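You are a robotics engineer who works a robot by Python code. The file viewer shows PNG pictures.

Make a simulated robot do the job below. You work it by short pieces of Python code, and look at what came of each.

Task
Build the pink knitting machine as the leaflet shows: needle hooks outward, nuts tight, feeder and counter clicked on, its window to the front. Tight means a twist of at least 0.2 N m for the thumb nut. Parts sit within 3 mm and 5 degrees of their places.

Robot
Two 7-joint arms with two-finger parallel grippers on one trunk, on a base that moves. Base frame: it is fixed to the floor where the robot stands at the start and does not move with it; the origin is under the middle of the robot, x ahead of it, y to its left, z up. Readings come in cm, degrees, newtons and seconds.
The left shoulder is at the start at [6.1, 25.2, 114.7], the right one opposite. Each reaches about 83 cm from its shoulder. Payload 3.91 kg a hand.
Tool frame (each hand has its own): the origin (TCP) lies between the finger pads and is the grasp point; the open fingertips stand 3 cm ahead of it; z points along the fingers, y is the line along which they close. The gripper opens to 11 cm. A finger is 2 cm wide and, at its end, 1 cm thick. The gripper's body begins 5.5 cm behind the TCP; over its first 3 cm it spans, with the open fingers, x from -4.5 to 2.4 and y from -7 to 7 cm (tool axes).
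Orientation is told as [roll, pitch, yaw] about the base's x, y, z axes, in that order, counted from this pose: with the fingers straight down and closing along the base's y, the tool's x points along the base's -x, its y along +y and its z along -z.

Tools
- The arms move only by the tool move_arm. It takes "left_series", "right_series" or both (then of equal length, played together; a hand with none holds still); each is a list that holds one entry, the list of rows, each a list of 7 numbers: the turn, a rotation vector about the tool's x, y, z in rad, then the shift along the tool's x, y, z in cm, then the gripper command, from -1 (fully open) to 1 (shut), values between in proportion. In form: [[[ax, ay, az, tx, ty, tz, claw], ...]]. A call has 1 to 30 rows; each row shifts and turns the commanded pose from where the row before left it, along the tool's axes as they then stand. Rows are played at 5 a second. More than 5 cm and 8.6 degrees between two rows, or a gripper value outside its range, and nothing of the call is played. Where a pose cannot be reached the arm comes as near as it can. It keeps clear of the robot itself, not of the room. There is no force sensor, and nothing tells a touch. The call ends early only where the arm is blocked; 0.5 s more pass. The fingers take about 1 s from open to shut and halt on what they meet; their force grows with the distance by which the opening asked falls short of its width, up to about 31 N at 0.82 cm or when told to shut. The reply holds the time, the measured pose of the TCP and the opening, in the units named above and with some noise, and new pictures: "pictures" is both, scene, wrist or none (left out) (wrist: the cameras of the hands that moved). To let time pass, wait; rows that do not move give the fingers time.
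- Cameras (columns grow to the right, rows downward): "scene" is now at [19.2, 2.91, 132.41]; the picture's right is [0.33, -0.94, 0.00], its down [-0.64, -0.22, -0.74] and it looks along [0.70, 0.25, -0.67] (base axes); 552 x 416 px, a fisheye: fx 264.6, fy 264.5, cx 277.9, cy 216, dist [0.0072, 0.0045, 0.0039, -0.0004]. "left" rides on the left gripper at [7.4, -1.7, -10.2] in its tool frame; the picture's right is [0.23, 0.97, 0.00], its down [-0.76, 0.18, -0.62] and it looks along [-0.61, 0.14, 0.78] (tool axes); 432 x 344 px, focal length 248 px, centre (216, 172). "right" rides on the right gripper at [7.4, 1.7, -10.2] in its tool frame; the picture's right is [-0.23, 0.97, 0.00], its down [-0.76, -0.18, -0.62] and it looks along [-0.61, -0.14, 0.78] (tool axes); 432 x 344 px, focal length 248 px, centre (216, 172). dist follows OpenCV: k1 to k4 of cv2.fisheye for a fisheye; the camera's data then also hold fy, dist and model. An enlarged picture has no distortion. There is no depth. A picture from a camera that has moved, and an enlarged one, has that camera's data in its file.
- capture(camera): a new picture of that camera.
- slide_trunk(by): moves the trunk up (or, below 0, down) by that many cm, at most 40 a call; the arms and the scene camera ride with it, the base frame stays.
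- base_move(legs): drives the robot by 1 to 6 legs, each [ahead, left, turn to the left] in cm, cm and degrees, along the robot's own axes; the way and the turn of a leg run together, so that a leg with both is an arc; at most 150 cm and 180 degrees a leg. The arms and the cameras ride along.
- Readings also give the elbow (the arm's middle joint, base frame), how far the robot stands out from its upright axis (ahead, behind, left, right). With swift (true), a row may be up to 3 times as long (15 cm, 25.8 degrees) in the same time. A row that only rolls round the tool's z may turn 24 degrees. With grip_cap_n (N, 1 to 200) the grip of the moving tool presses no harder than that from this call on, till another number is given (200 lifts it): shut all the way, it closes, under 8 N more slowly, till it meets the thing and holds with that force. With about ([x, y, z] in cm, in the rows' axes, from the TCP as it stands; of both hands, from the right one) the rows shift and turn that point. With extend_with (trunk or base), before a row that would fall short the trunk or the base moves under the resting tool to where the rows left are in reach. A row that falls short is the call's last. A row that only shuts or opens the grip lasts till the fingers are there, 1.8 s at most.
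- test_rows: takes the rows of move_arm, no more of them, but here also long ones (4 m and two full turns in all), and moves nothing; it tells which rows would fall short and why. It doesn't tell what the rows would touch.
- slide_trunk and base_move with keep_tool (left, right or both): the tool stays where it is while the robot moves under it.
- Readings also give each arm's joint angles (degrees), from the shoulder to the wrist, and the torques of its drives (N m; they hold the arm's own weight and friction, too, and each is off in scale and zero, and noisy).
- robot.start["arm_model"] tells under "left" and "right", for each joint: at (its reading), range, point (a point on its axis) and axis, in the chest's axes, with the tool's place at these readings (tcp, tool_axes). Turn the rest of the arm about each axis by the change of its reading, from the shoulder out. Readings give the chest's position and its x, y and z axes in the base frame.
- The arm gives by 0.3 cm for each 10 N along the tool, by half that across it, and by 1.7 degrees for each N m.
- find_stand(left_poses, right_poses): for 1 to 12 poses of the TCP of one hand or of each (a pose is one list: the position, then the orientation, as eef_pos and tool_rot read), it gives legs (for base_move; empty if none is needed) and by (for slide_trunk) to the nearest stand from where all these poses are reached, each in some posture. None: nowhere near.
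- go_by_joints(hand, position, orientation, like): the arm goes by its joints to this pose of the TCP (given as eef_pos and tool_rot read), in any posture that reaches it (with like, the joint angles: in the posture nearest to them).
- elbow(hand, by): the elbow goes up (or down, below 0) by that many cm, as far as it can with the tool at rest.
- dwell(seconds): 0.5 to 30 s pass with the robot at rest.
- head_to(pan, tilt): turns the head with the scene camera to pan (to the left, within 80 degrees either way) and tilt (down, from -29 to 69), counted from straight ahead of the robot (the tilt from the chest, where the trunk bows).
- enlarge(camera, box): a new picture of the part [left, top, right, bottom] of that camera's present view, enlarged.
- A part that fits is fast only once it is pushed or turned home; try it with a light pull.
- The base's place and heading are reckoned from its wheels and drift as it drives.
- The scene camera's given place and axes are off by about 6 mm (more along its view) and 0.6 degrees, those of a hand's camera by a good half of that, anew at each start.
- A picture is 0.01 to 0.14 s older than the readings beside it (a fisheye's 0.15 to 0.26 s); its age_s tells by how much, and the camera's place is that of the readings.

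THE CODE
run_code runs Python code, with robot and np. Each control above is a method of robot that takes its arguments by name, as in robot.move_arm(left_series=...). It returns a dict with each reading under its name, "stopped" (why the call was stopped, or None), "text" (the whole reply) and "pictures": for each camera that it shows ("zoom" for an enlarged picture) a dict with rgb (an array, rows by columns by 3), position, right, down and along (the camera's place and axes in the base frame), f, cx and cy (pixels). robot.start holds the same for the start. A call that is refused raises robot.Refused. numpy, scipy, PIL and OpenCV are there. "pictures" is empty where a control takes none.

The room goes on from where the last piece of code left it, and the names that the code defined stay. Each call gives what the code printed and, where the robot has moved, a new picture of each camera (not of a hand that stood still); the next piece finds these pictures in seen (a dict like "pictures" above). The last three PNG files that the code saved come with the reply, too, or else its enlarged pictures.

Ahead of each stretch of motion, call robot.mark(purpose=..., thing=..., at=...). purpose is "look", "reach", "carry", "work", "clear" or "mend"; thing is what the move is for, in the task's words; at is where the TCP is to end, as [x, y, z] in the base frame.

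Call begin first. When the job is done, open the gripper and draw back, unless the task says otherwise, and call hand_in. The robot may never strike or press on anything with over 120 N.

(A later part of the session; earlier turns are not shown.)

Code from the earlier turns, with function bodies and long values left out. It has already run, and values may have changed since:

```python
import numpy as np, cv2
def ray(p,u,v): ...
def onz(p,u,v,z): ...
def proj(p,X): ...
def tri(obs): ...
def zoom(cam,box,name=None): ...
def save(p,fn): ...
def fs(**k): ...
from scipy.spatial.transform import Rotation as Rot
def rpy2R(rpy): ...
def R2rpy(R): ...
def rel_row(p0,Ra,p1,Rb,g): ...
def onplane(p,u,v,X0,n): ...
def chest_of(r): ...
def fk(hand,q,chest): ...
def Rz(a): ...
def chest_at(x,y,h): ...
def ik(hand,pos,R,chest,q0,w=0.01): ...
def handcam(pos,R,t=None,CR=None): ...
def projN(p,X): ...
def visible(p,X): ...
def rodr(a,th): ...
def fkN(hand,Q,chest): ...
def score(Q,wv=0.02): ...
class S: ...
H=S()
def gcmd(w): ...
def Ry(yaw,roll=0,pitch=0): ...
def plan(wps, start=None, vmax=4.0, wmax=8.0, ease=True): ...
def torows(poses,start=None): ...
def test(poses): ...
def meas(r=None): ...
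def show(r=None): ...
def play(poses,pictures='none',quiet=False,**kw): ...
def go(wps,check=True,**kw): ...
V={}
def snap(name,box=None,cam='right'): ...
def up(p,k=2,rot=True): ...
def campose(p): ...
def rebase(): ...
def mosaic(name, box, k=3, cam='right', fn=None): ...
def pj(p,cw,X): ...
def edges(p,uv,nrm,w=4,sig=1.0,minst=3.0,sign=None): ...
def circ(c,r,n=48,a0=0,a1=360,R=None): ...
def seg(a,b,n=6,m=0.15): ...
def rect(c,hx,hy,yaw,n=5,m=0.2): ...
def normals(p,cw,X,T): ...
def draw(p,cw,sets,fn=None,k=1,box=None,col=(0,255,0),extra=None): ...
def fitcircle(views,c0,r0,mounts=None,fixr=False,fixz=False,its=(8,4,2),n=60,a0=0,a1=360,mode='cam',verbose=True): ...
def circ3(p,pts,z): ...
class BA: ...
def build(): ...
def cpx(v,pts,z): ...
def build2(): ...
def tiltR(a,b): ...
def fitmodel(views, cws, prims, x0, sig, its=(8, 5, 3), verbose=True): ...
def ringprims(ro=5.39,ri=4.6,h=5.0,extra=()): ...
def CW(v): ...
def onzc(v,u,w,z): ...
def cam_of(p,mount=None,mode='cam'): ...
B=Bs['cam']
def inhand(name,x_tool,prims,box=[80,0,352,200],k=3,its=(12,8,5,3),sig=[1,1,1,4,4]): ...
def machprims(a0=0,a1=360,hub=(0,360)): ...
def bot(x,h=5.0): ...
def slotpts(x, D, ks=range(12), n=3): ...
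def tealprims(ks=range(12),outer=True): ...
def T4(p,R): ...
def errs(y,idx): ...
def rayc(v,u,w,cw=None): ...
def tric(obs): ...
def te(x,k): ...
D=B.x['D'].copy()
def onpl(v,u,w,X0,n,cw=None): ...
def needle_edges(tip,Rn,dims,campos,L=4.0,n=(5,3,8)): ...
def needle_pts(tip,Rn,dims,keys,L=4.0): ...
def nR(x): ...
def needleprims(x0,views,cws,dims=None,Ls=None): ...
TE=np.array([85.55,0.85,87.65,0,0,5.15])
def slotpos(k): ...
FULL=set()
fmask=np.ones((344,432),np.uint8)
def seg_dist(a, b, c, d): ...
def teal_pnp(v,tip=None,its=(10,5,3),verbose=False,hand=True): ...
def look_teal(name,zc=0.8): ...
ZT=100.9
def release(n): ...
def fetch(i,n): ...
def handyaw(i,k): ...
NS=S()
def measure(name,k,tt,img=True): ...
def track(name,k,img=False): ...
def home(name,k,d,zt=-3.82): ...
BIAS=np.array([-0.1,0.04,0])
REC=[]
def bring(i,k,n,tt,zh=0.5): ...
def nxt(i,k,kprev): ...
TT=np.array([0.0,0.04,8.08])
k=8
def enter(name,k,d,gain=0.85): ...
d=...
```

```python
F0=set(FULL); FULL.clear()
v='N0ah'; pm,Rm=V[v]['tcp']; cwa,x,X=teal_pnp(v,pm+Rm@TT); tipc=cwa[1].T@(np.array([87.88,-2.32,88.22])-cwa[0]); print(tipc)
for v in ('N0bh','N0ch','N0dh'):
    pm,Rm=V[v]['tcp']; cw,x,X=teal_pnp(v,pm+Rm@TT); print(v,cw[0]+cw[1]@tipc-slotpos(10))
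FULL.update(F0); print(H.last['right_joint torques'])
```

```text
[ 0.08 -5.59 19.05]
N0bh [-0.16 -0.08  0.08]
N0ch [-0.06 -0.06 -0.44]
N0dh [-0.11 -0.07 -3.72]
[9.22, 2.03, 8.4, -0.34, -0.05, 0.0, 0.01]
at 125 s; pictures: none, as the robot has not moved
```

```python
def blend(name,k,w=0.5):
    NS.cam=NS.cam*((w*19.2+(1-w)*NS.cam[2])/NS.cam[2]); pm,Rm=meas(); cw,x,X=teal_pnp(name+'h',pm+Rm@NS.tt)
    d=cw[0]+cw[1]@NS.cam-slotpos(k); print('  blended',Rz(-TE[5]-30*k)@d,'d',d); return d
def one(i,k,kprev):
    d=nxt(i,k,kprev); d=blend('N%da'%i,k)
    if np.hypot(*d[:2])>0.35 or not 0.15<d[2]<0.9 or abs(NS.cam[0]-0.05)>0.12: print('odd measure'); return d,False
    d=enter('N%dc'%i,k,d)
    if d[2]<-0.25: return home('N%dd'%i,k,d,-3.95),True
    track('N%de'%i,k,img=True); print('MISSED'); return d,False
k=7; d,ok=one(3,7,8)
```

```text
t 128.9 pos [84.6  28.83 89.29] rot [-0.2, -0.3, -68.9] grip 1.82 | err [ 0.05  0.11 -0.06] [-0.35  0.08 -0.1 ]
   q [111.2, 43.8, -93.5, 84.8, 87.2, -83.3, 137.7] elbow [70.58, 1.36, 112.29] tq [18.48, 1.12, 8.7, -0.28, -0.13, 0.11, 0.05] 
t 133.2 pos [82.4  -1.1  96.25] rot [-0.1, -0.1, -55.0] grip 0.71 | err [0.01 0.17 0.02] [-0.14  0.02 -0.15]
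   q [119.0, 87.3, -92.2, 101.2, 90.2, -90.9, 96.5] elbow [57.56, -19.17, 114.77] tq [8.85, -0.83, 8.7, -0.76, -0.06, -0.02, -0.01] 
fit [ 82.44  -1.14  88.1    0.9    0.9  215.67] | 0.2(32) 0.3(32)
tip-slot rad -0.018 tan -0.163 z 0.454 | lean rad -0.2 tan 1.3 yaw 0.5 | pnp [ 0.02 -0.07  0.02] [ 0.12 -0.04  0.01  0.02  0.02  0.41] | in tool [-0.11  0.    8.13] cam [ 0.08 -5.6  19.22]
  blended [-0.02 -0.17  0.47] d [-0.08  0.15  0.47]
  track rad 0.115 tan 0.155 z 0.074 d [-0.   -0.19  0.07] err [-0.01 -0.11  0.64] pnp [ 0.01 -0.07  0.1 ] q [118.3, 87.4, -92.3, 101.1]
  track rad 0.115 tan 0.155 z 0.074 d [-0.   -0.19  0.07] err [-0.01 -0.11  0.64] pnp [ 0.01 -0.07  0.1 ] q [118.3, 87.4, -92.3, 101.1]
MISSED
at 134 s; pictures: scene, right, x1.png, x2.png
```

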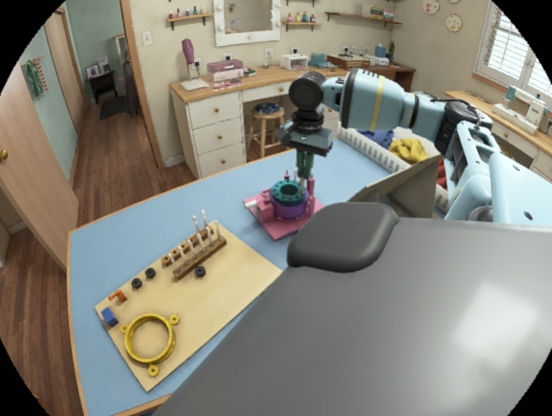

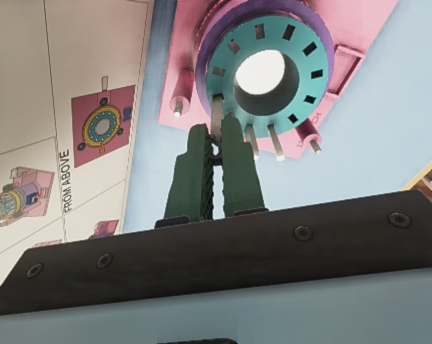

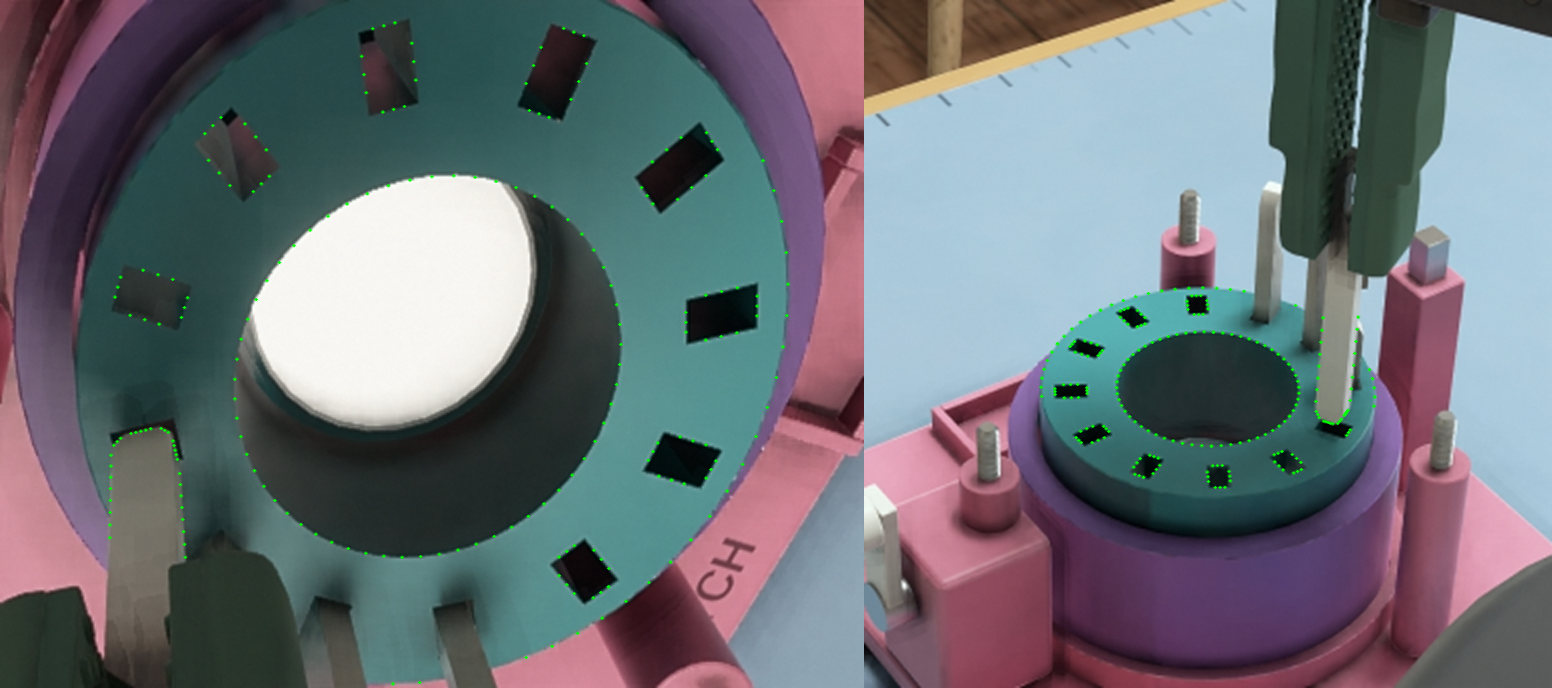

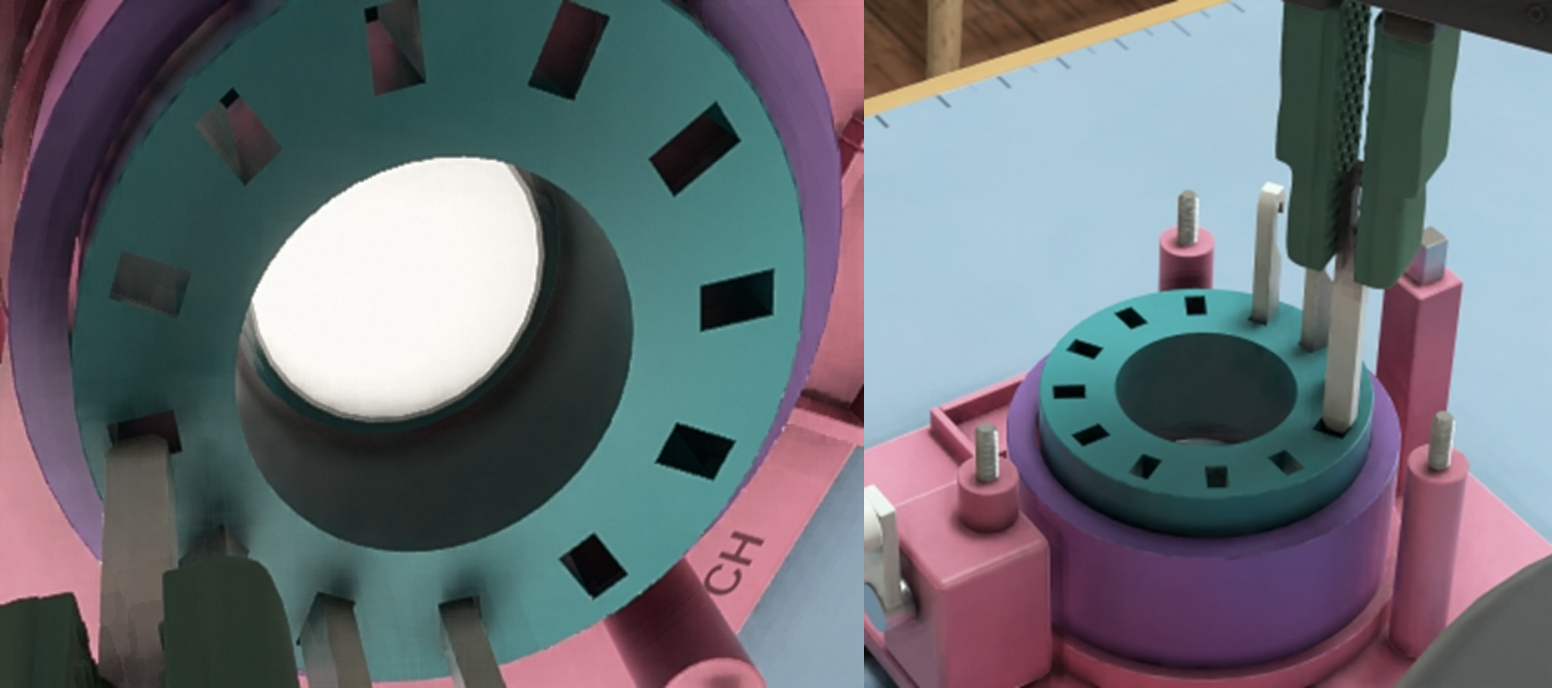

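```python
robot.mark(purpose='mend',thing='needle 4',at=[float(H.pos[0]),float(H.pos[1]),92.0])
play([(H.pos+[0,0,0.55],H.R,H.g),(H.pos+[0,0.10,0.85],H.R,H.g)])
d=measure('N3f',k,TT); d=blend('N3f',k)
def trueerr(v):
    p=V[v]; pm,Rm=p['tcp']; cw,x,X=teal_pnp(v,pm+Rm@TT); cp,cR=p['cmd']
    c0,W0=cam_of(dict(p,tcp=(cp,cR)),B.x['mh'],'tcp'); c1,_=cam_of(p,B.x['mh'],'tcp'); c2,_=cam_of(p,B.x['mh'],'cam')
    tipc=np.array([0.05,-5.63,19.2]); tr=cw[0]+cw[1]@tipc; g=lambda m:(lambda c:c[0]+c[1]@tipc)(m)
    ref=g((c0,W0))
    return tr-ref, g(cam_of(p,B.x['mh'],'tcp'))-ref, g(cam_of(p,B.x['mh'],'cam'))-ref
F0=set(FULL)
for v in ['N0ah','N0bh','N0ch','N0dh','N1ah','N1bh','N1ch','N1dh','N2ah','N2ch','N2dh','N3ah','N3ch','N3fh']:
    print(v,*['%s %s'%(a,b) for a,b in zip(('true','tcp','cam'),trueerr(v))])
```

```text
t 135.1 pos [82.42 -1.26 96.16] rot [0.0, -0.1, -55.0] grip 0.71 | err [-0.04  0.03 -0.03] [-0.08 -0.06 -0.15]
   q [118.4, 87.3, -91.8, 101.0, 90.2, -90.8, 96.3] elbow [56.86, -19.14, 114.8] tq [9.3, -0.77, 8.9, -0.79, 0.01, -0.09, 0.0] 
fit [ 82.49  -1.34  87.7   -0.35   0.4  215.53] | 0.3(32) 0.2(32)
tip-slot rad 0.062 tan 0.029 z 0.051 | lean rad -0.5 tan -0.1 yaw 0.4 | pnp [ 0.01 -0.01  0.21] [ 0.13 -0.04  0.02  0.02  0.01  0.4 ] | in tool [-0.11  0.01  8.25] cam [ 0.06 -5.64 19.38]
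  blended [ 0.05 -0.01  0.14] d [-0.05 -0.03  0.14]
N0ah true [ 0.29 -0.06  0.03] tcp [0.22 0.07 0.08] cam [ 0.29 -0.03  0.08]
N0bh true [ 0.13 -0.14 -0.11] tcp [-0.02 -0.01 -0.08] cam [ 0.08 -0.06 -0.11]
N0ch true [ 0.23 -0.13 -0.03] tcp [ 0.15 -0.02  0.15] cam [ 0.19 -0.14  0.02]
N0dh true [ 0.18 -0.14  0.34] tcp [-0.01  0.05  0.43] cam [ 0.17 -0.19  0.46]
N1ah true [ 0.22 -0.01  0.01] tcp [0.02 0.21 0.02] cam [0.25 0.02 0.12]
N1bh true [ 0.24 -0.05  0.  ] tcp [0.17 0.08 0.19] cam [ 0.29 -0.1   0.03]
N1ch true [ 0.15 -0.1   0.04] tcp [0.06 0.08 0.15] cam [-0.02 -0.14 -0.07]
N1dh true [ 0.22 -0.1   0.05] tcp [0.08 0.03 0.05] cam [ 0.07 -0.16  0.1 ]
N2ah true [ 0.16 -0.05 -0.12] tcp [ 0.21 -0.05 -0.02] cam [ 0.15 -0.19 -0.1 ]
N2ch true [ 0.14 -0.09 -0.02] tcp [ 0.07  0.03 -0.02] cam [ 0.17 -0.03  0.  ]
N2dh true [ 0.17 -0.03 -0.1 ] tcp [ 0.18  0.01 -0.08] cam [ 0.23 -0.19 -0.  ]
N3ah true [-0.03  0.12  0.02] tcp [0.01 0.15 0.02] cam [-0.01 -0.08  0.06]
N3ch true [-0.02 -0.09  0.52] tcp [ 0.05 -0.19  0.64] cam [-0.05 -0.18  0.6 ]
N3fh true [-0.06  0.01 -0.2 ] tcp [-0.03  0.02 -0.03] cam [-0.05 -0.06  0.05]
at 135 s; pictures: scene, x1.png
```

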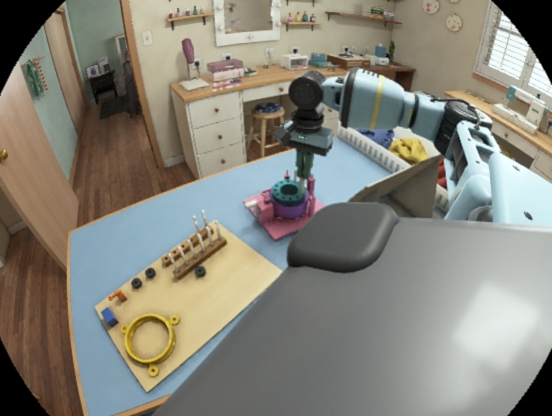

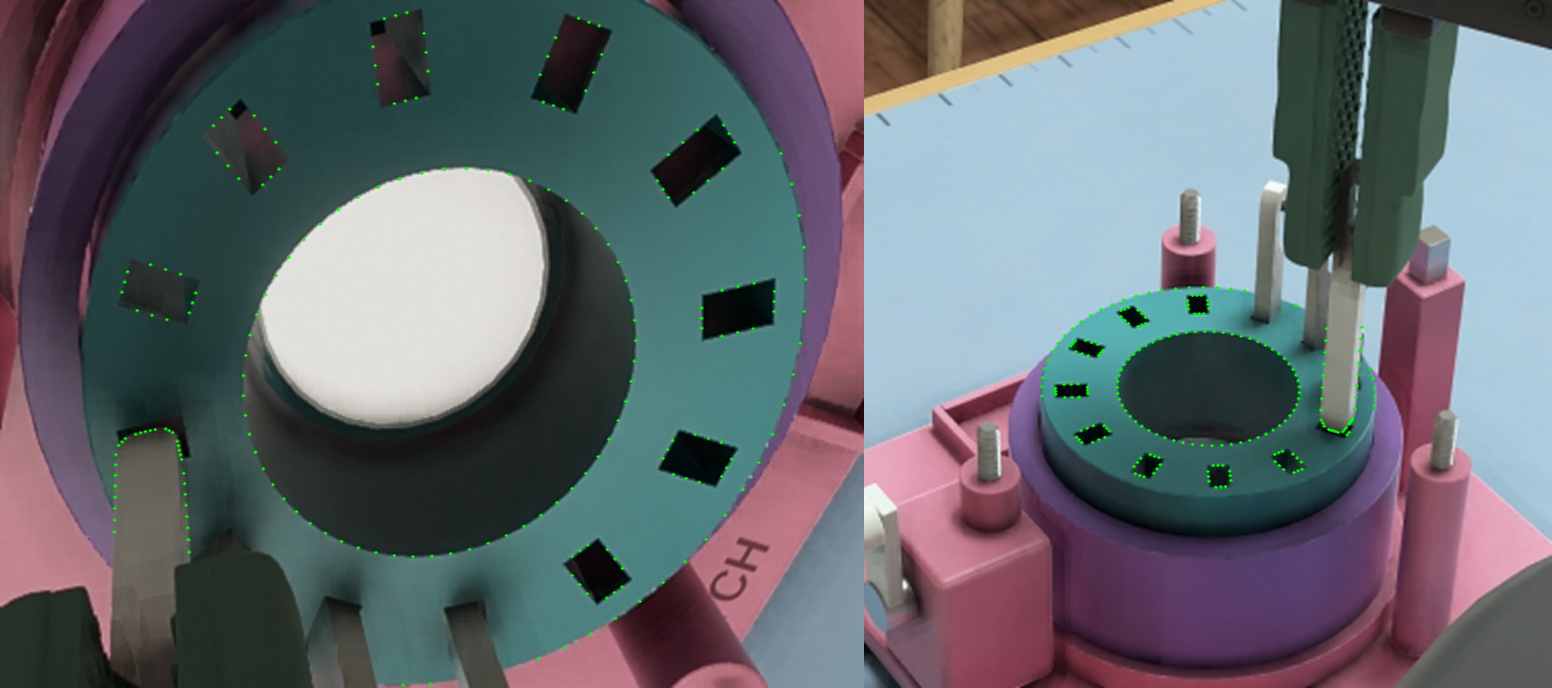

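```python
def enter(name,k,d,gain=0.7):
    p=H.pos-gain*np.array([d[0],d[1],0]); zs=[0.02,d[2]+0.1,d[2]+0.38] if np.hypot(*d[:2])>0.05 else [d[2]+0.1,d[2]+0.38]
    play([(p-[0,0,z],H.R,H.g) for z in zs],quiet=True)
    return track(name,k)
robot.mark(purpose='carry',thing='needle 4',at=[float(H.pos[0]),float(H.pos[1]),92.0])
d=enter('N3g',k,d)
if d[2]<-0.2: d=home('N3h',k,d,-3.95)
else: track('N3e',k,img=True)
```

```text
track rad -0.027 tan 0.022 z -0.378 d [ 0.03 -0.   -0.38] err [ 0.08 -0.03 -0.13] pnp [ 0.03 -0.07  0.03] q [117.7, 87.1, -92.2, 100.6]
  track rad 0.008 tan 0.012 z -3.880 d [ 0.   -0.01 -3.88] err [-0.05 -0.06  0.04] pnp [-0.02 -0.04  0.12] q [113.8, 86.9, -94.0, 100.4]
at 137 s; pictures: scene, right, x2.png
```

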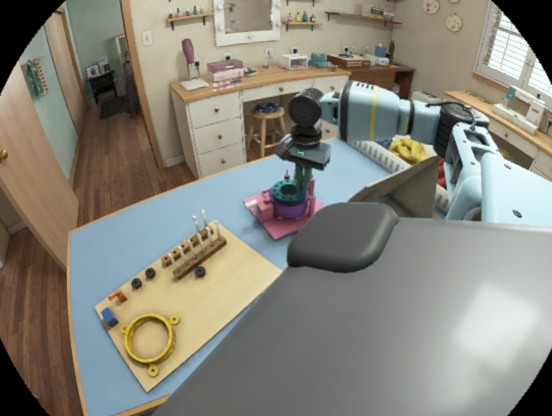

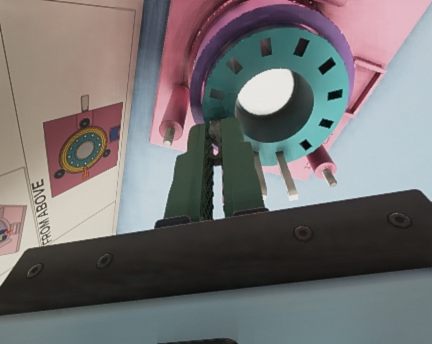

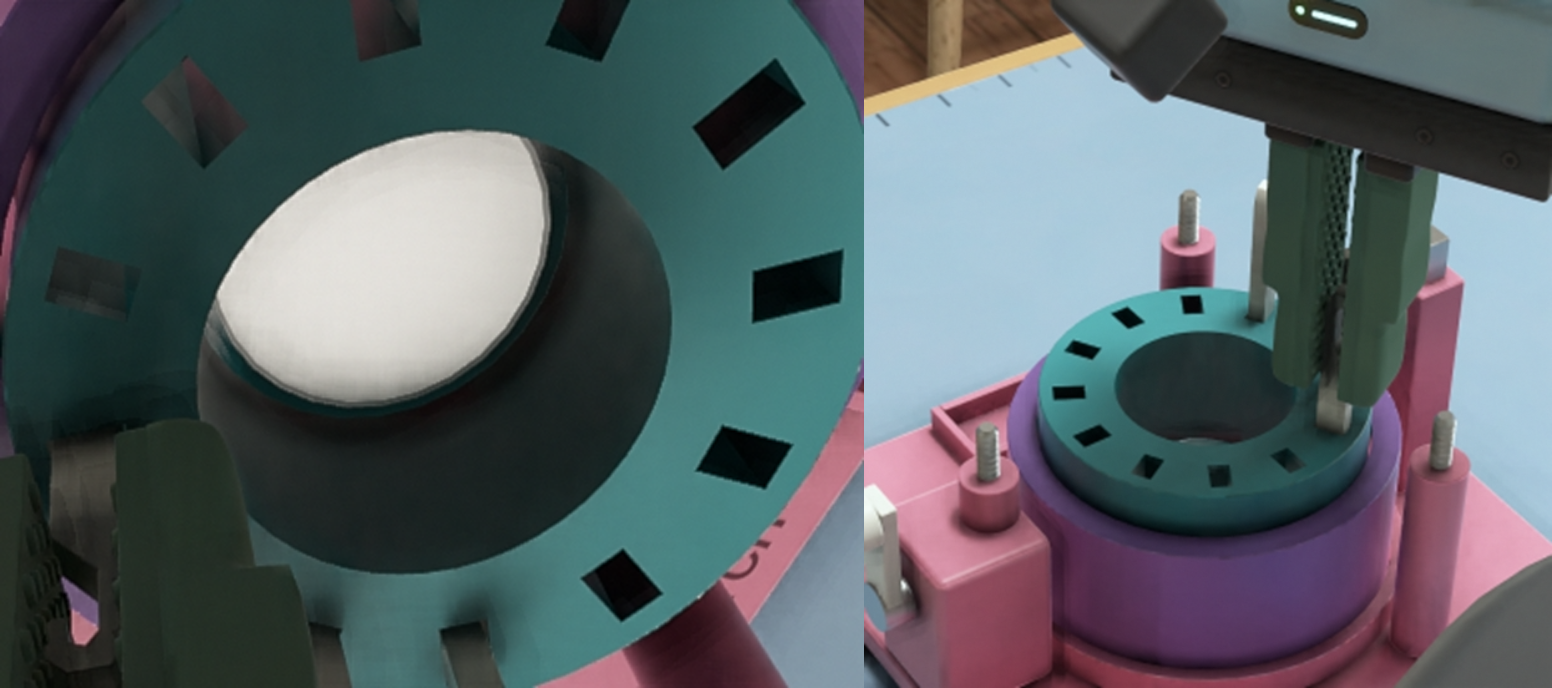

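```python
YAW0=5.3
def upd_yaw(v):
    pm,Rm=V[v]['tcp']; cw,x,X=teal_pnp(v,pm+Rm@NS.tt); TE[5]+=x[5]; print('  teal yaw %.2f'%TE[5],x[:3])
def home(name,k,d,zt=-3.95):
    p=H.pos.copy(); zf=p[2]-(d[2]-zt); e=np.clip(YAW0-TE[5],-2,2); e=0 if abs(e)<0.7 else e
    q=p+np.radians(e)*D[2]*(Rz(TE[5]+30*k)@[0,1,0]); R1=Rz(e)@H.R
    go([dict(p=[q[0],q[1],zf+0.5],R=R1,v=1.1),dict(p=[q[0],q[1],zf],v=0.5)],check=False,quiet=True)
    d=track(name,k,img=True); upd_yaw(name+'s'); return d
def seat(i,k,d):
    play([(H.pos-[0.8*d[0],0.8*d[1],max(d[2]-0.22,0)],H.R,H.g)],quiet=True); d=track('N%db'%i,k)
    for t in range(2):
        if abs((Rz(-TE[5]-30*k)@d)[1])<0.09: break
        play([(H.pos-[0.8*d[0],0.8*d[1],0],H.R,H.g)],quiet=True); d=track('N%db'%i,k)
    d=enter('N%dc'%i,k,d)
    if d[2]<-0.2: return home('N%dd'%i,k,d),True
    track('N%de'%i,k,img=True); print('MISSED'); return d,False
def one(i,k,kprev):
    d=nxt(i,k,kprev); d=blend('N%da'%i,k)
    if np.hypot(*d[:2])>0.4 or not 0.1<d[2]<0.9 or abs(NS.cam[0]-0.05)>0.12: print('odd measure'); return d,False
    return seat(i,k,d)
upd_yaw('N3hs'); upd_yaw('N3hs')
BIAS=np.array([-0.05,0.0,0.05])
k=6; d,ok=one(4,6,7)
```

```text
teal yaw 6.94 [0.17 0.02 0.02]
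  teal yaw 6.95 [0.17 0.01 0.01]
t 141.4 pos [85.46 26.39 89.48] rot [-0.3, -0.1, -68.9] grip 1.9 | err [-0.04  0.1   0.13] [-0.2   0.24 -0.1 ]
   q [111.7, 46.7, -94.4, 84.6, 88.0, -82.6, 134.5] elbow [69.94, -0.08, 112.42] tq [17.89, 0.35, 8.61, -0.41, -0.09, 0.01, -0.06] 
t 145.5 pos [81.92  0.38 96.11] rot [0.0, 0.0, -83.2] grip 0.72 | err [ 0.14 -0.02 -0.17] [ 0.    0.   -0.15]
   q [115.2, 86.5, -88.6, 103.1, 90.2, -90.8, 127.4] elbow [57.87, -18.99, 114.7] tq [8.99, 0.99, 8.36, -0.4, -0.02, 0.01, -0.06] 
fit [ 81.89   0.35  87.77   0.32   0.14 188.53] | 0.4(32) 0.5(32)
tip-slot rad -0.010 tan 0.048 z 0.115 | lean rad -0.1 tan 0.3 yaw 1.6 | pnp [ 0.07 -0.02 -0.03] [ 0.13  0.01  0.04  0.02  0.05 -0.  ] | in tool [-0.05  0.03  8.37] cam [ 0.06 -5.75 19.36]
  blended [-0.02  0.02  0.19] d [ 0.02 -0.02  0.19]
  track rad 0.020 tan 0.027 z 0.120 d [-0.02 -0.03  0.12] err [ 0.14 -0.03 -0.17] pnp [0.09 0.   0.04] q [115.2, 86.5, -88.6, 103.1]
  track rad -0.018 tan -0.055 z -0.245 d [ 0.01  0.06 -0.24] err [ 0.04 -0.06 -0.08] pnp [-0.01 -0.05 -0.02] q [114.7, 86.4, -88.8, 103.0]
  track rad -0.048 tan -0.101 z -3.792 d [ 0.04  0.11 -3.79] err [-0.04  0.03  0.28] pnp [-0.07  0.03  0.13] q [110.8, 85.8, -90.5, 102.9]
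  teal yaw 6.59 [0.16 0.08 0.03]
at 148 s; pictures: scene, right, x1.png, x2.png
```

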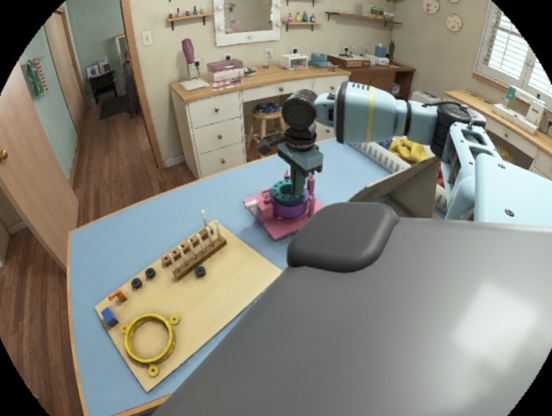

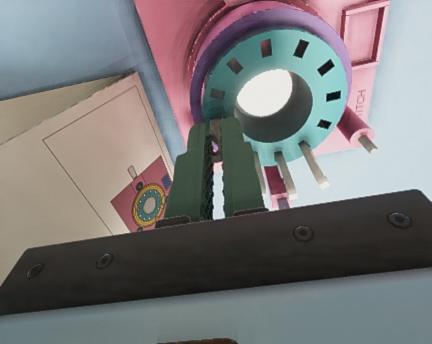

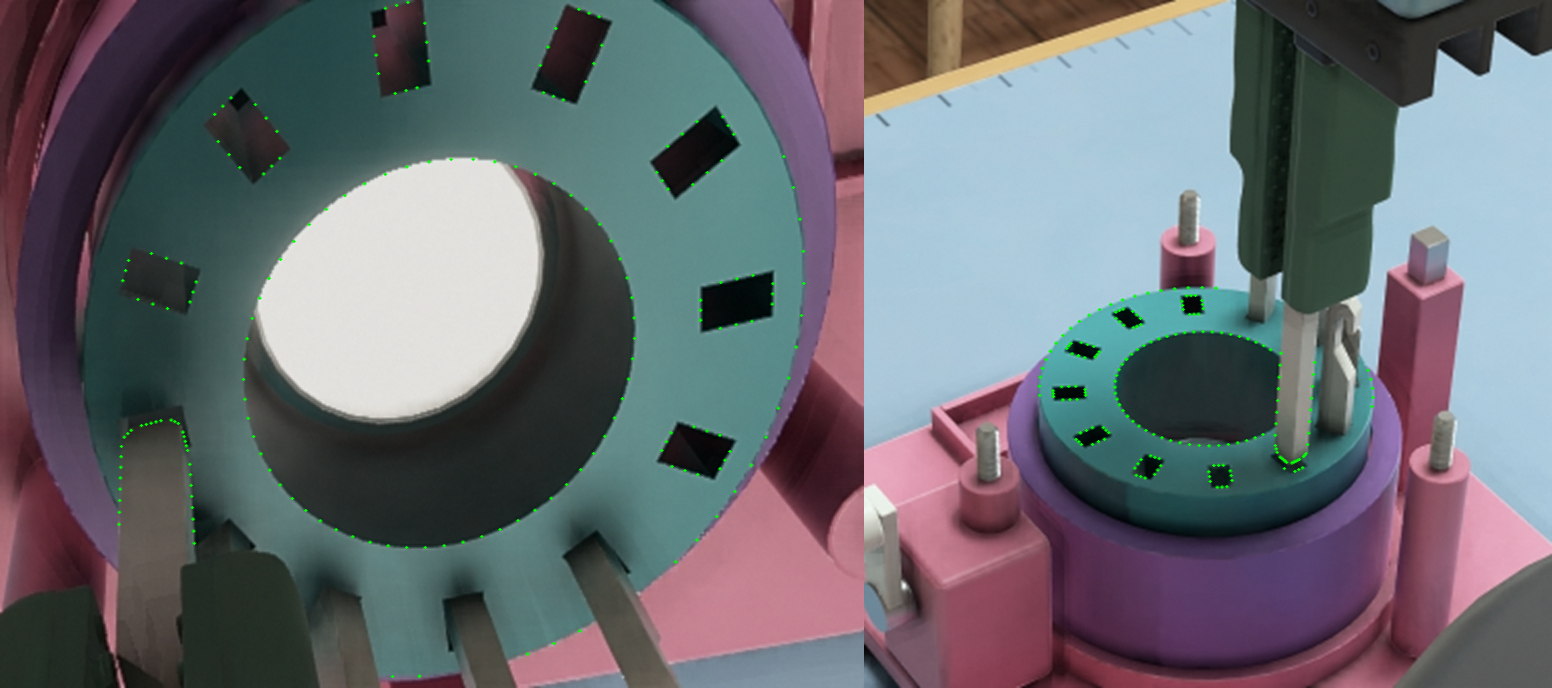

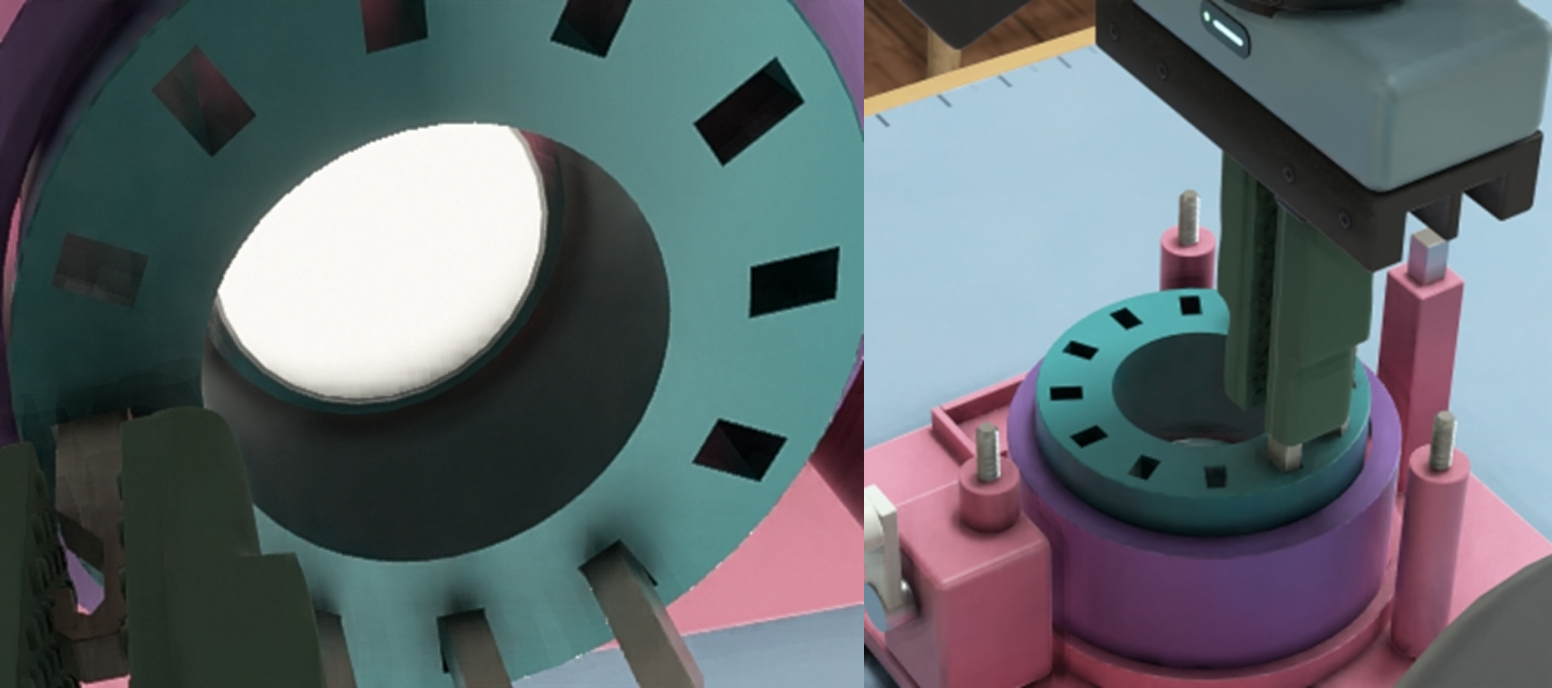

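```python
BIAS=np.array([-0.05,0.0,0.15])
def seat(i,k,d):
    for t in range(3):
        if d[2]<0.3 and abs((Rz(-TE[5]-30*k)@d)[1])<(0.05 if t==0 else 0.09): break
        play([(H.pos-[0.8*d[0],0.8*d[1],max(d[2]-0.2,0)],H.R,H.g)],quiet=True); d=track('N%db'%i,k)
    d=enter('N%dc'%i,k,d)
    if d[2]<-0.18: return home('N%dd'%i,k,d,-3.92),True
    track('N%de'%i,k,img=True); print('MISSED'); return d,False
k=5; d,ok=one(5,5,6)
```

```text
t 152.0 pos [86.43 24.07 89.  ] rot [-0.1, -0.4, -69.1] grip 1.8 | err [-0.01  0.21 -0.35] [-0.41 -0.05 -0.3 ]
   q [107.9, 49.5, -89.6, 84.5, 85.2, -84.3, 131.8] elbow [69.96, -1.86, 111.49] tq [17.24, 0.64, 8.81, -0.39, -0.06, 0.11, -0.06] 
t 156.1 pos [82.14  2.54 96.26] rot [0.2, 0.1, -113.5] grip 0.77 | err [ 0.08  0.2  -0.12] [ 0.01 -0.22 -0.09]
   q [111.2, 83.8, -83.9, 103.2, 89.7, -91.5, 160.5] elbow [59.29, -18.09, 114.63] tq [9.35, 1.88, 8.69, -0.35, -0.12, 0.07, -0.06] 
fit [ 82.22   2.31  88.15   0.6   -0.49 159.48] | 0.3(32) 0.4(32)
tip-slot rad -0.066 tan -0.017 z 0.501 | lean rad 0.2 tan 0.7 yaw 2.9 | pnp [ 0.04  0.18 -0.02] [ 0.14  0.1   0.04  0.01  0.04 -0.04] | in tool [-0.01  0.1   8.13] cam [ 0.05 -5.62 19.2 ]
  blended [-0.07 -0.02  0.5 ] d [ 0.07 -0.01  0.5 ]
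  track rad -0.001 tan -0.011 z 0.161 d [0.01 0.01 0.16] err [ 0.23  0.07 -0.11] pnp [0.07 0.02 0.04] q [110.8, 83.9, -84.0, 103.5]
  track rad -0.031 tan 0.089 z -0.283 d [-0.01 -0.09 -0.28] err [ 0.14  0.1  -0.03] pnp [ 0.04  0.1  -0.  ] q [110.3, 84.0, -84.3, 103.4]
  track rad -0.014 tan 0.047 z -4.020 d [-0.01 -0.05 -4.02] err [0.06 0.15 0.06] pnp [-0.01  0.11  0.13] q [106.2, 83.4, -86.0, 102.8]
  teal yaw 5.39 [0.11 0.11 0.06]
at 159 s; pictures: scene, right, x1.png, x2.png
```

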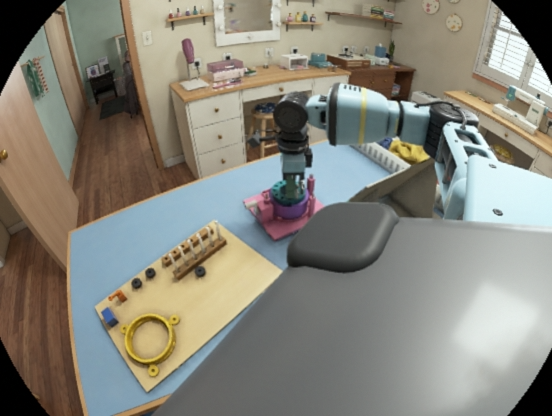

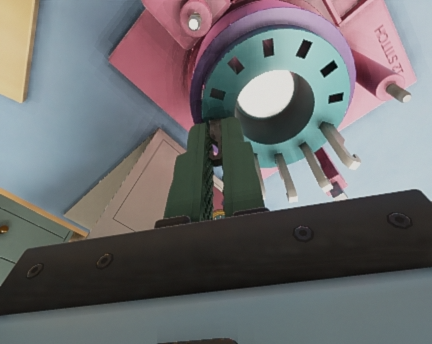

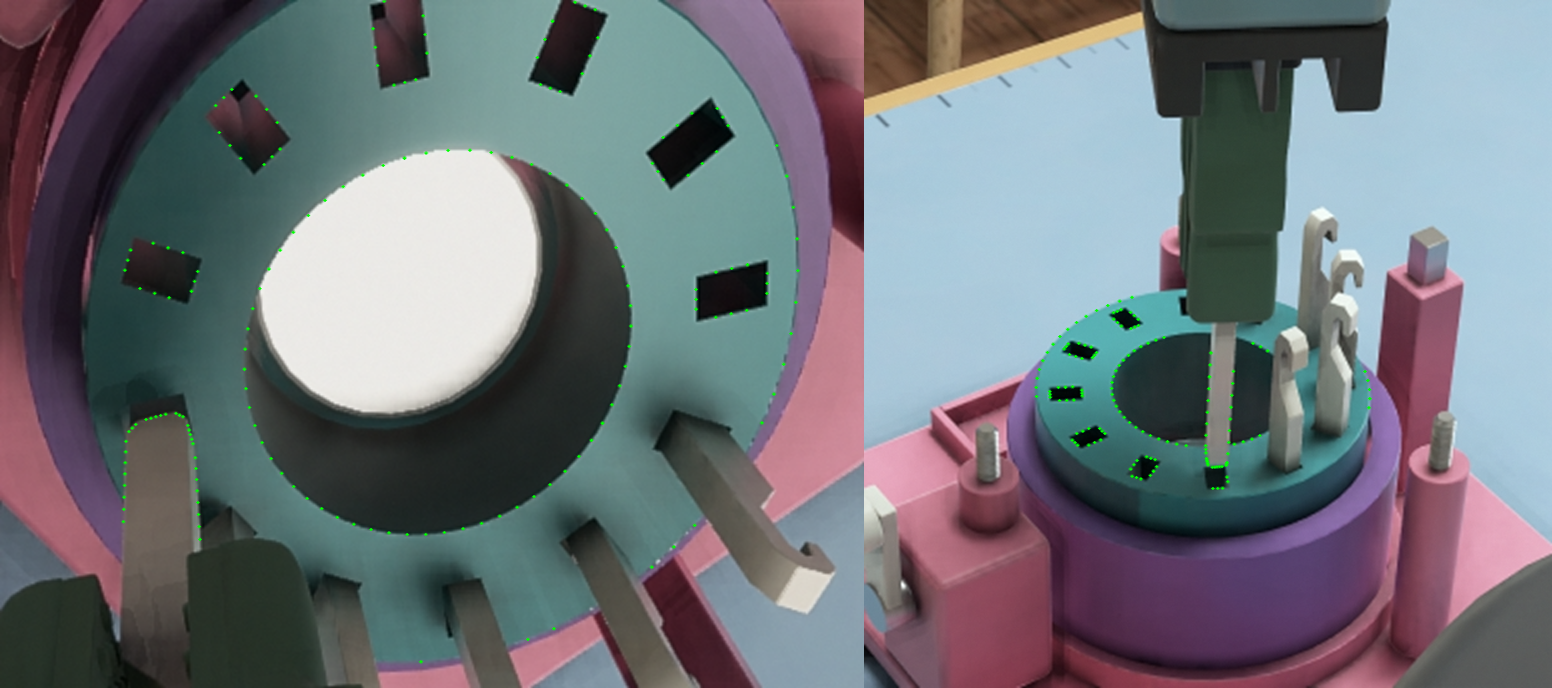

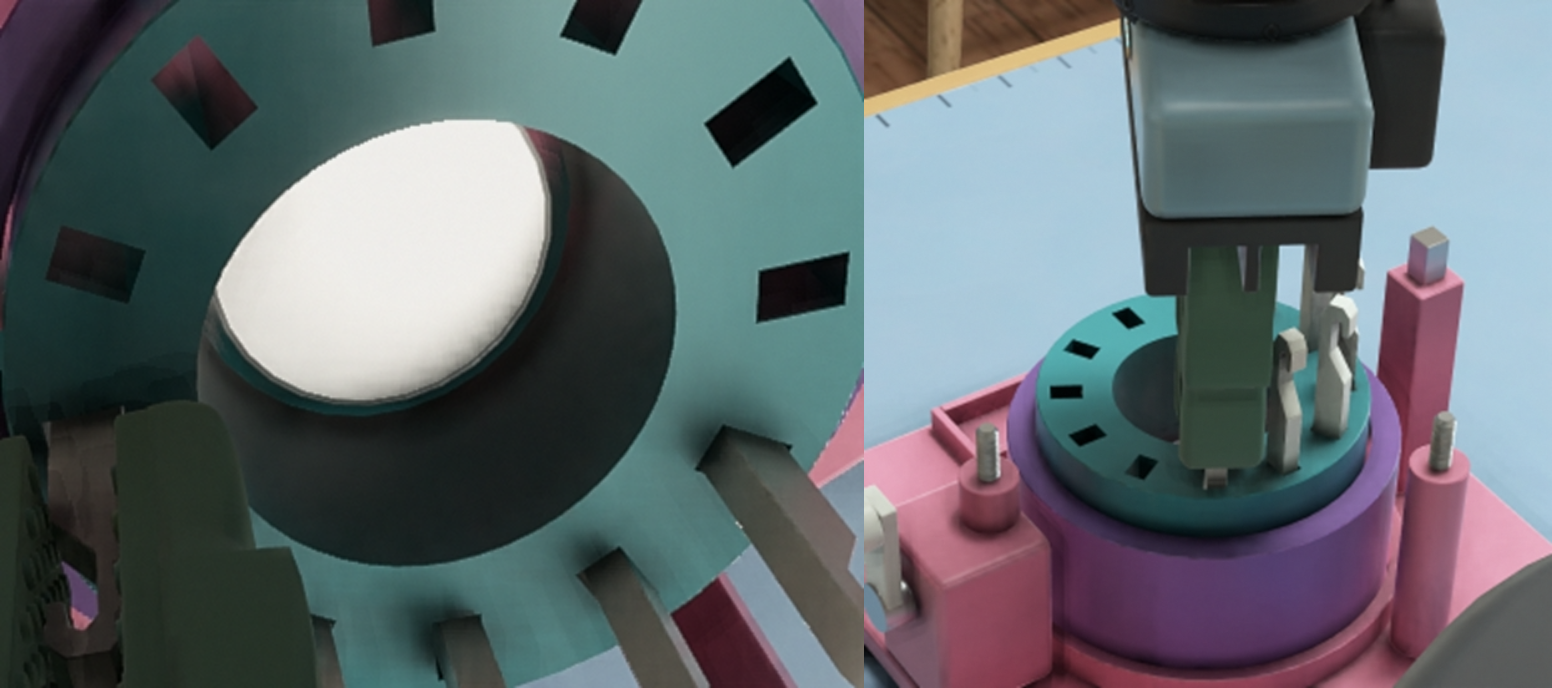

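```python
import inspect
def teal_pnp(v,tip=None,its=(10,5,3),verbose=False,hand=True):
    cw=CW(v); p=V[v]
    X1,T1=slotpts(TE,D,[k for k in range(12) if k not in FULL],3) if len(FULL)<12 else (np.zeros((0,3)),np.zeros((0,3)))
    X2,T2=circ(TE[:3],D[1],90); X3,T3=circ(TE[:3],D[0]-0.01,108)
    far=((X3-TE[:3])[:,:2]@(cw[0]-TE[:3])[:2]<0.15*np.linalg.norm((cw[0]-TE[:3])[:2])*D[0])
    X=np.vstack([X1,X2,X3[far]]);T=np.vstack([T1,T2,T3[far]]); ok=np.ones(len(X),bool); C=np.tile(cw[0],(len(X),1))
    for k in FULL: ok&=seg_dist(X,C,slotpos(k),slotpos(k)+[0,0,4.2])>0.55
    if tip is not None:
        ok&=seg_dist(X,C,tip+[0,0,0.2],tip+[0,0,5])>0.55
        if p['cam']=='scene': ok&=seg_dist(X,C,tip+[0,0,6.5],tip+[0,0,13])>2.2
    if p['cam']=='right' and hand:
        q=(X-cw[0])@cw[1]; uv=np.clip((np.c_[216+247.8*q[:,0]/q[:,2],172+247.8*q[:,1]/q[:,2]]).astype(int),0,[431,343]); ok&=fmask[uv[:,1],uv[:,0]]>0
    X=X[ok]-TE[:3];T=T[ok]
    def Rm_(x): return Rot.from_rotvec(np.radians(x[3:6])).as_matrix()
    sig=[.3,.3,.3,.15,.15,.5] if p['cam']=='right' else [.2,.2,.08,.1,.1,1.]
    x=fitmodel([v],[cw],[(lambda x:(TE[:3]+x[:3]+X@Rm_(x).T,T@Rm_(x).T),)],np.zeros(6),sig,its=its,verbose=verbose)
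    Rc=Rm_(x); return (TE[:3]+Rc.T@(cw[0]-TE[:3]-x[:3]),Rc.T@cw[1]),x,X+TE[:3]
TE[:2]+=[0.02,0.08]
def one(i,k,kprev):
    d=nxt(i,k,kprev)
    if abs(NS.pnp[1][5])>0.25: TE[5]+=NS.pnp[1][5]; d=measure('N%da'%i,k,TT)
    d=blend('N%da'%i,k)
    if np.hypot(*d[:2])>0.4 or not 0.1<d[2]<1.0 or abs(NS.cam[0]-0.05)>0.12 or abs(NS.cam[2]-19.2)>0.15: print('odd measure'); return d,False
    return seat(i,k,d)
k=11; d,ok=one(6,11,5)
```

```text
t 162.8 pos [77.13 33.98 89.47] rot [-0.3, -0.2, -68.6] grip 1.85 | err [ 0.31 -0.1   0.12] [-0.3   0.21  0.2 ]
   q [108.4, 39.5, -90.9, 95.6, 84.0, -85.4, 152.6] elbow [71.07, 4.05, 111.73] tq [17.61, 0.23, 8.54, -0.44, -0.14, -0.04, 0.0] 
t 167.5 pos [88.95 -0.45 96.51] rot [0.0, 0.0, -114.7] grip 0.71 | err [0.1  0.15 0.13] [ 0.    0.   -0.09]
   q [114.0, 77.1, -86.9, 84.0, 89.4, -91.5, 149.2] elbow [61.88, -15.38, 114.4] tq [11.35, 0.8, 8.62, -0.43, -0.08, 0.03, -0.02] 
fit [ 89.02  -0.26  88.13   1.27  -0.87 336.  ] | 0.4(32) 0.4(32)
tip-slot rad -0.075 tan 0.350 z 0.476 | lean rad -0.3 tan -1.5 yaw 0.6 | pnp [ 0.05 -0.    0.11] [ 0.18 -0.05 -0.03  0.01  0.01  0.04] | in tool [0.21 0.03 8.27] cam [-0.01 -5.88 19.13]
  blended [-0.08  0.34  0.44] d [0.07 0.34 0.44]
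  track rad 0.025 tan -0.007 z 0.093 d [ 0.02 -0.02  0.09] err [0.04 0.1  0.08] pnp [ 0.04 -0.03  0.19] q [113.6, 77.4, -86.9, 83.8]
  track rad 0.048 tan 0.006 z -0.230 d [ 0.05 -0.01 -0.23] err [0.17 0.06 0.15] pnp [ 0.03 -0.09  0.1 ] q [113.2, 77.4, -87.0, 83.8]
  track rad 0.026 tan 0.061 z -3.914 d [ 0.05  0.04 -3.91] err [0.16 0.2  0.15] pnp [ 0.08 -0.03  0.05] q [108.8, 76.9, -88.0, 83.2]
  teal yaw 5.33 [ 0.22 -0.09 -0.03]
at 170 s; pictures: scene, right, x1.png, x2.png
```

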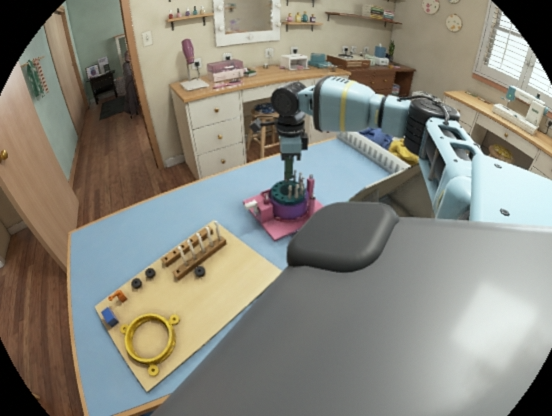

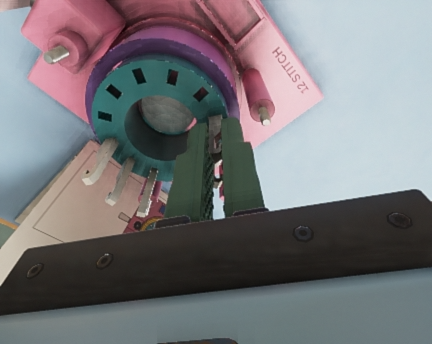

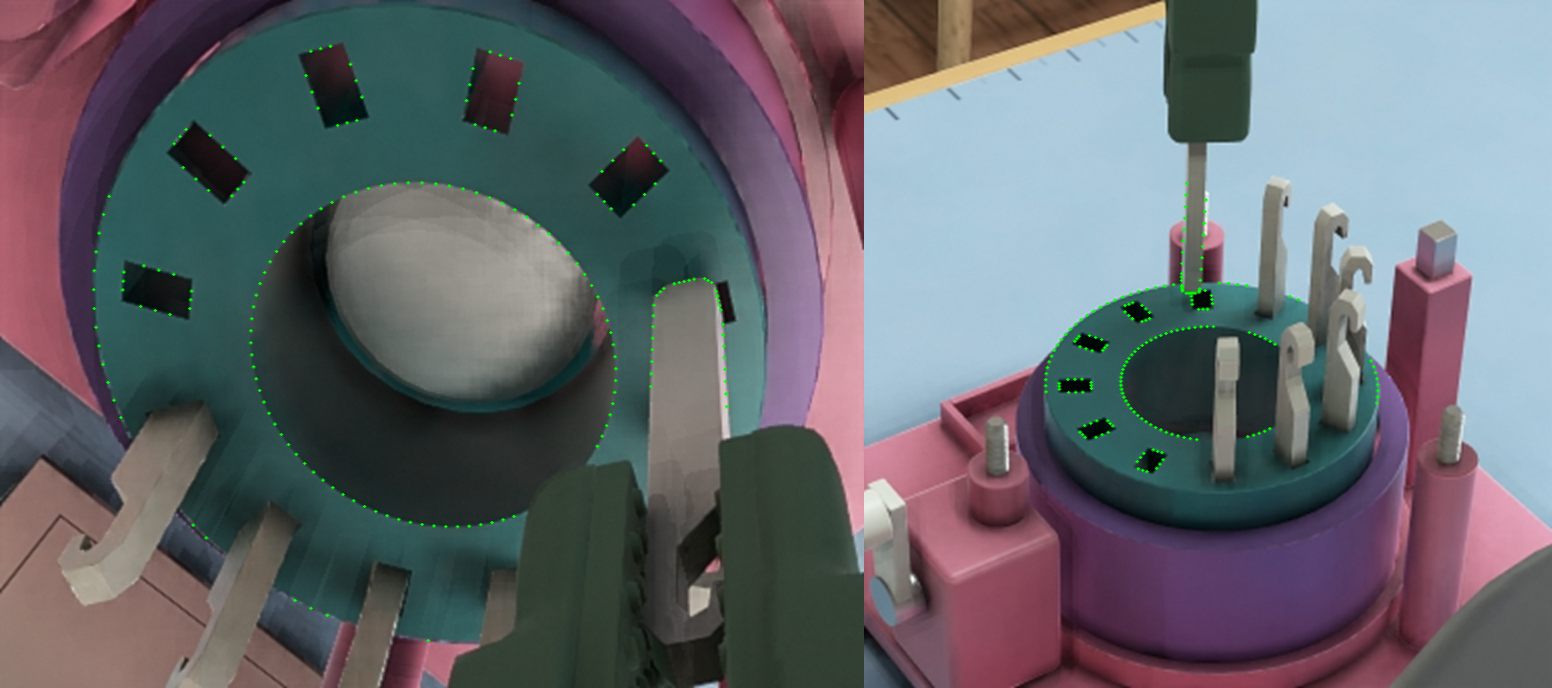

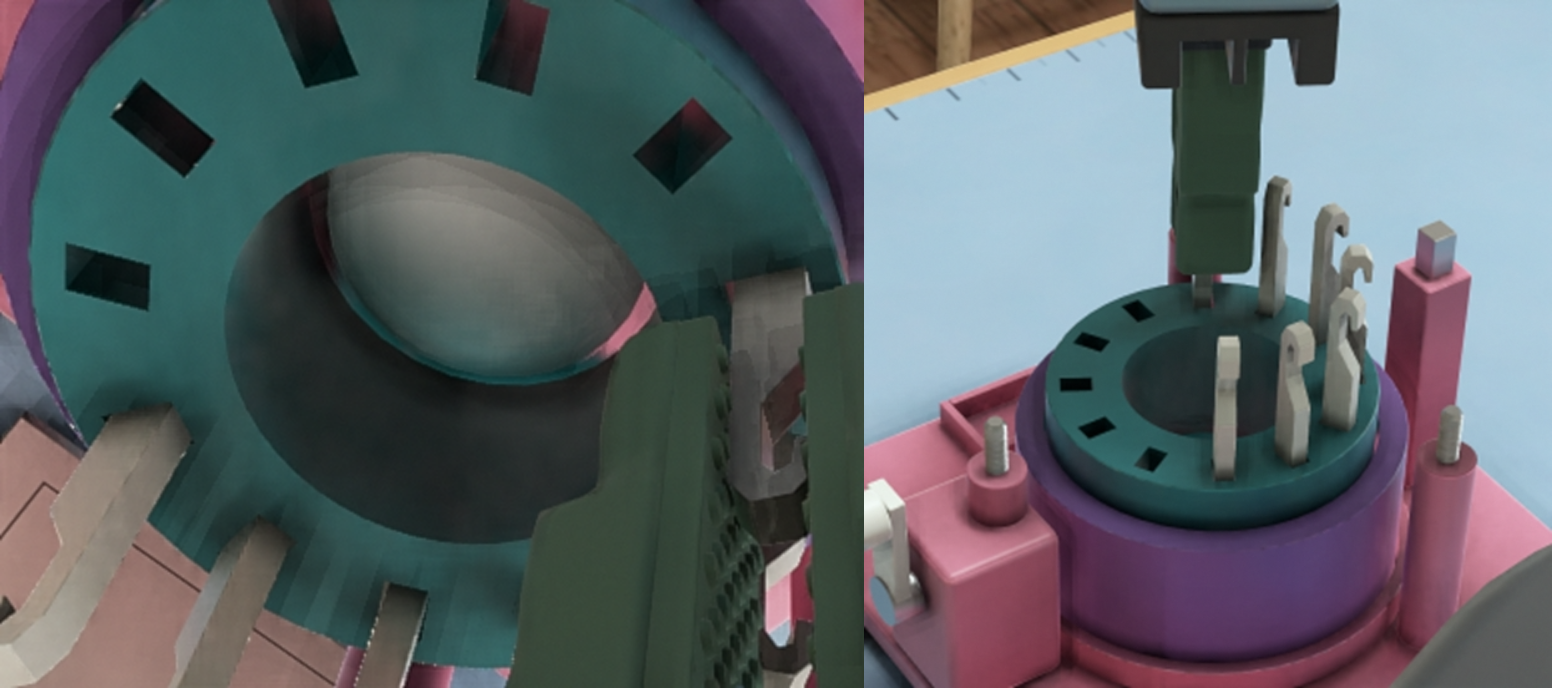

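```python
k=0; d,ok=one(7,0,11)
```

```text
t 174.5 pos [77.77 31.57 89.29] rot [0.1, -0.2, -68.7] grip 1.79 | err [ 0.01 -0.08 -0.06] [-0.15 -0.17  0.1 ]
   q [109.0, 43.2, -91.7, 97.5, 84.2, -84.5, 151.0] elbow [70.63, 1.85, 111.54] tq [16.89, 1.29, 9.39, 0.37, -0.07, 0.05, -0.01] 
t 179.1 pos [89.26  1.24 96.46] rot [0.0, -0.2, -84.8] grip 0.72 | err [ 0.09 -0.03  0.08] [-0.2  -0.02 -0.13]
   q [114.3, 75.0, -87.6, 83.7, 89.5, -91.2, 121.0] elbow [62.63, -14.52, 114.66] tq [12.21, 0.23, 8.77, -1.04, 0.03, -0.05, -0.04] 
fit [89.19  1.37 88.15 -0.53 -0.13  7.06] | 0.4(30) 0.2(23)
tip-slot rad -0.064 tan 0.104 z 0.496 | lean rad -0.1 tan 0.5 yaw 1.7 | pnp [ 0.04 -0.1   0.08] [ 0.22 -0.07 -0.03  0.02  0.03  0.24] | in tool [ 0.07 -0.03  8.24] cam [ 0.02 -5.66 19.08]
  blended [-0.07  0.08  0.44] d [-0.08  0.08  0.44]
  track rad -0.002 tan 0.031 z 0.269 d [-0.    0.03  0.27] err [0.18 0.1  0.06] pnp [ 0.13 -0.05  0.11] q [114.1, 74.9, -87.6, 83.3]
  track rad 0.040 tan -0.002 z -0.371 d [ 0.04  0.   -0.37] err [-0.    0.1   0.04] pnp [-0.01 -0.04  0.09] q [113.3, 74.9, -87.8, 83.3]
  track rad 0.017 tan -0.035 z -3.857 d [ 0.02 -0.03 -3.86] err [0.1  0.06 0.13] pnp [0.04 0.01 0.14] q [109.3, 74.5, -88.5, 82.9]
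  teal yaw 5.62 [ 0.19 -0.05 -0.01]
at 182 s; pictures: scene, right, x1.png, x2.png
```

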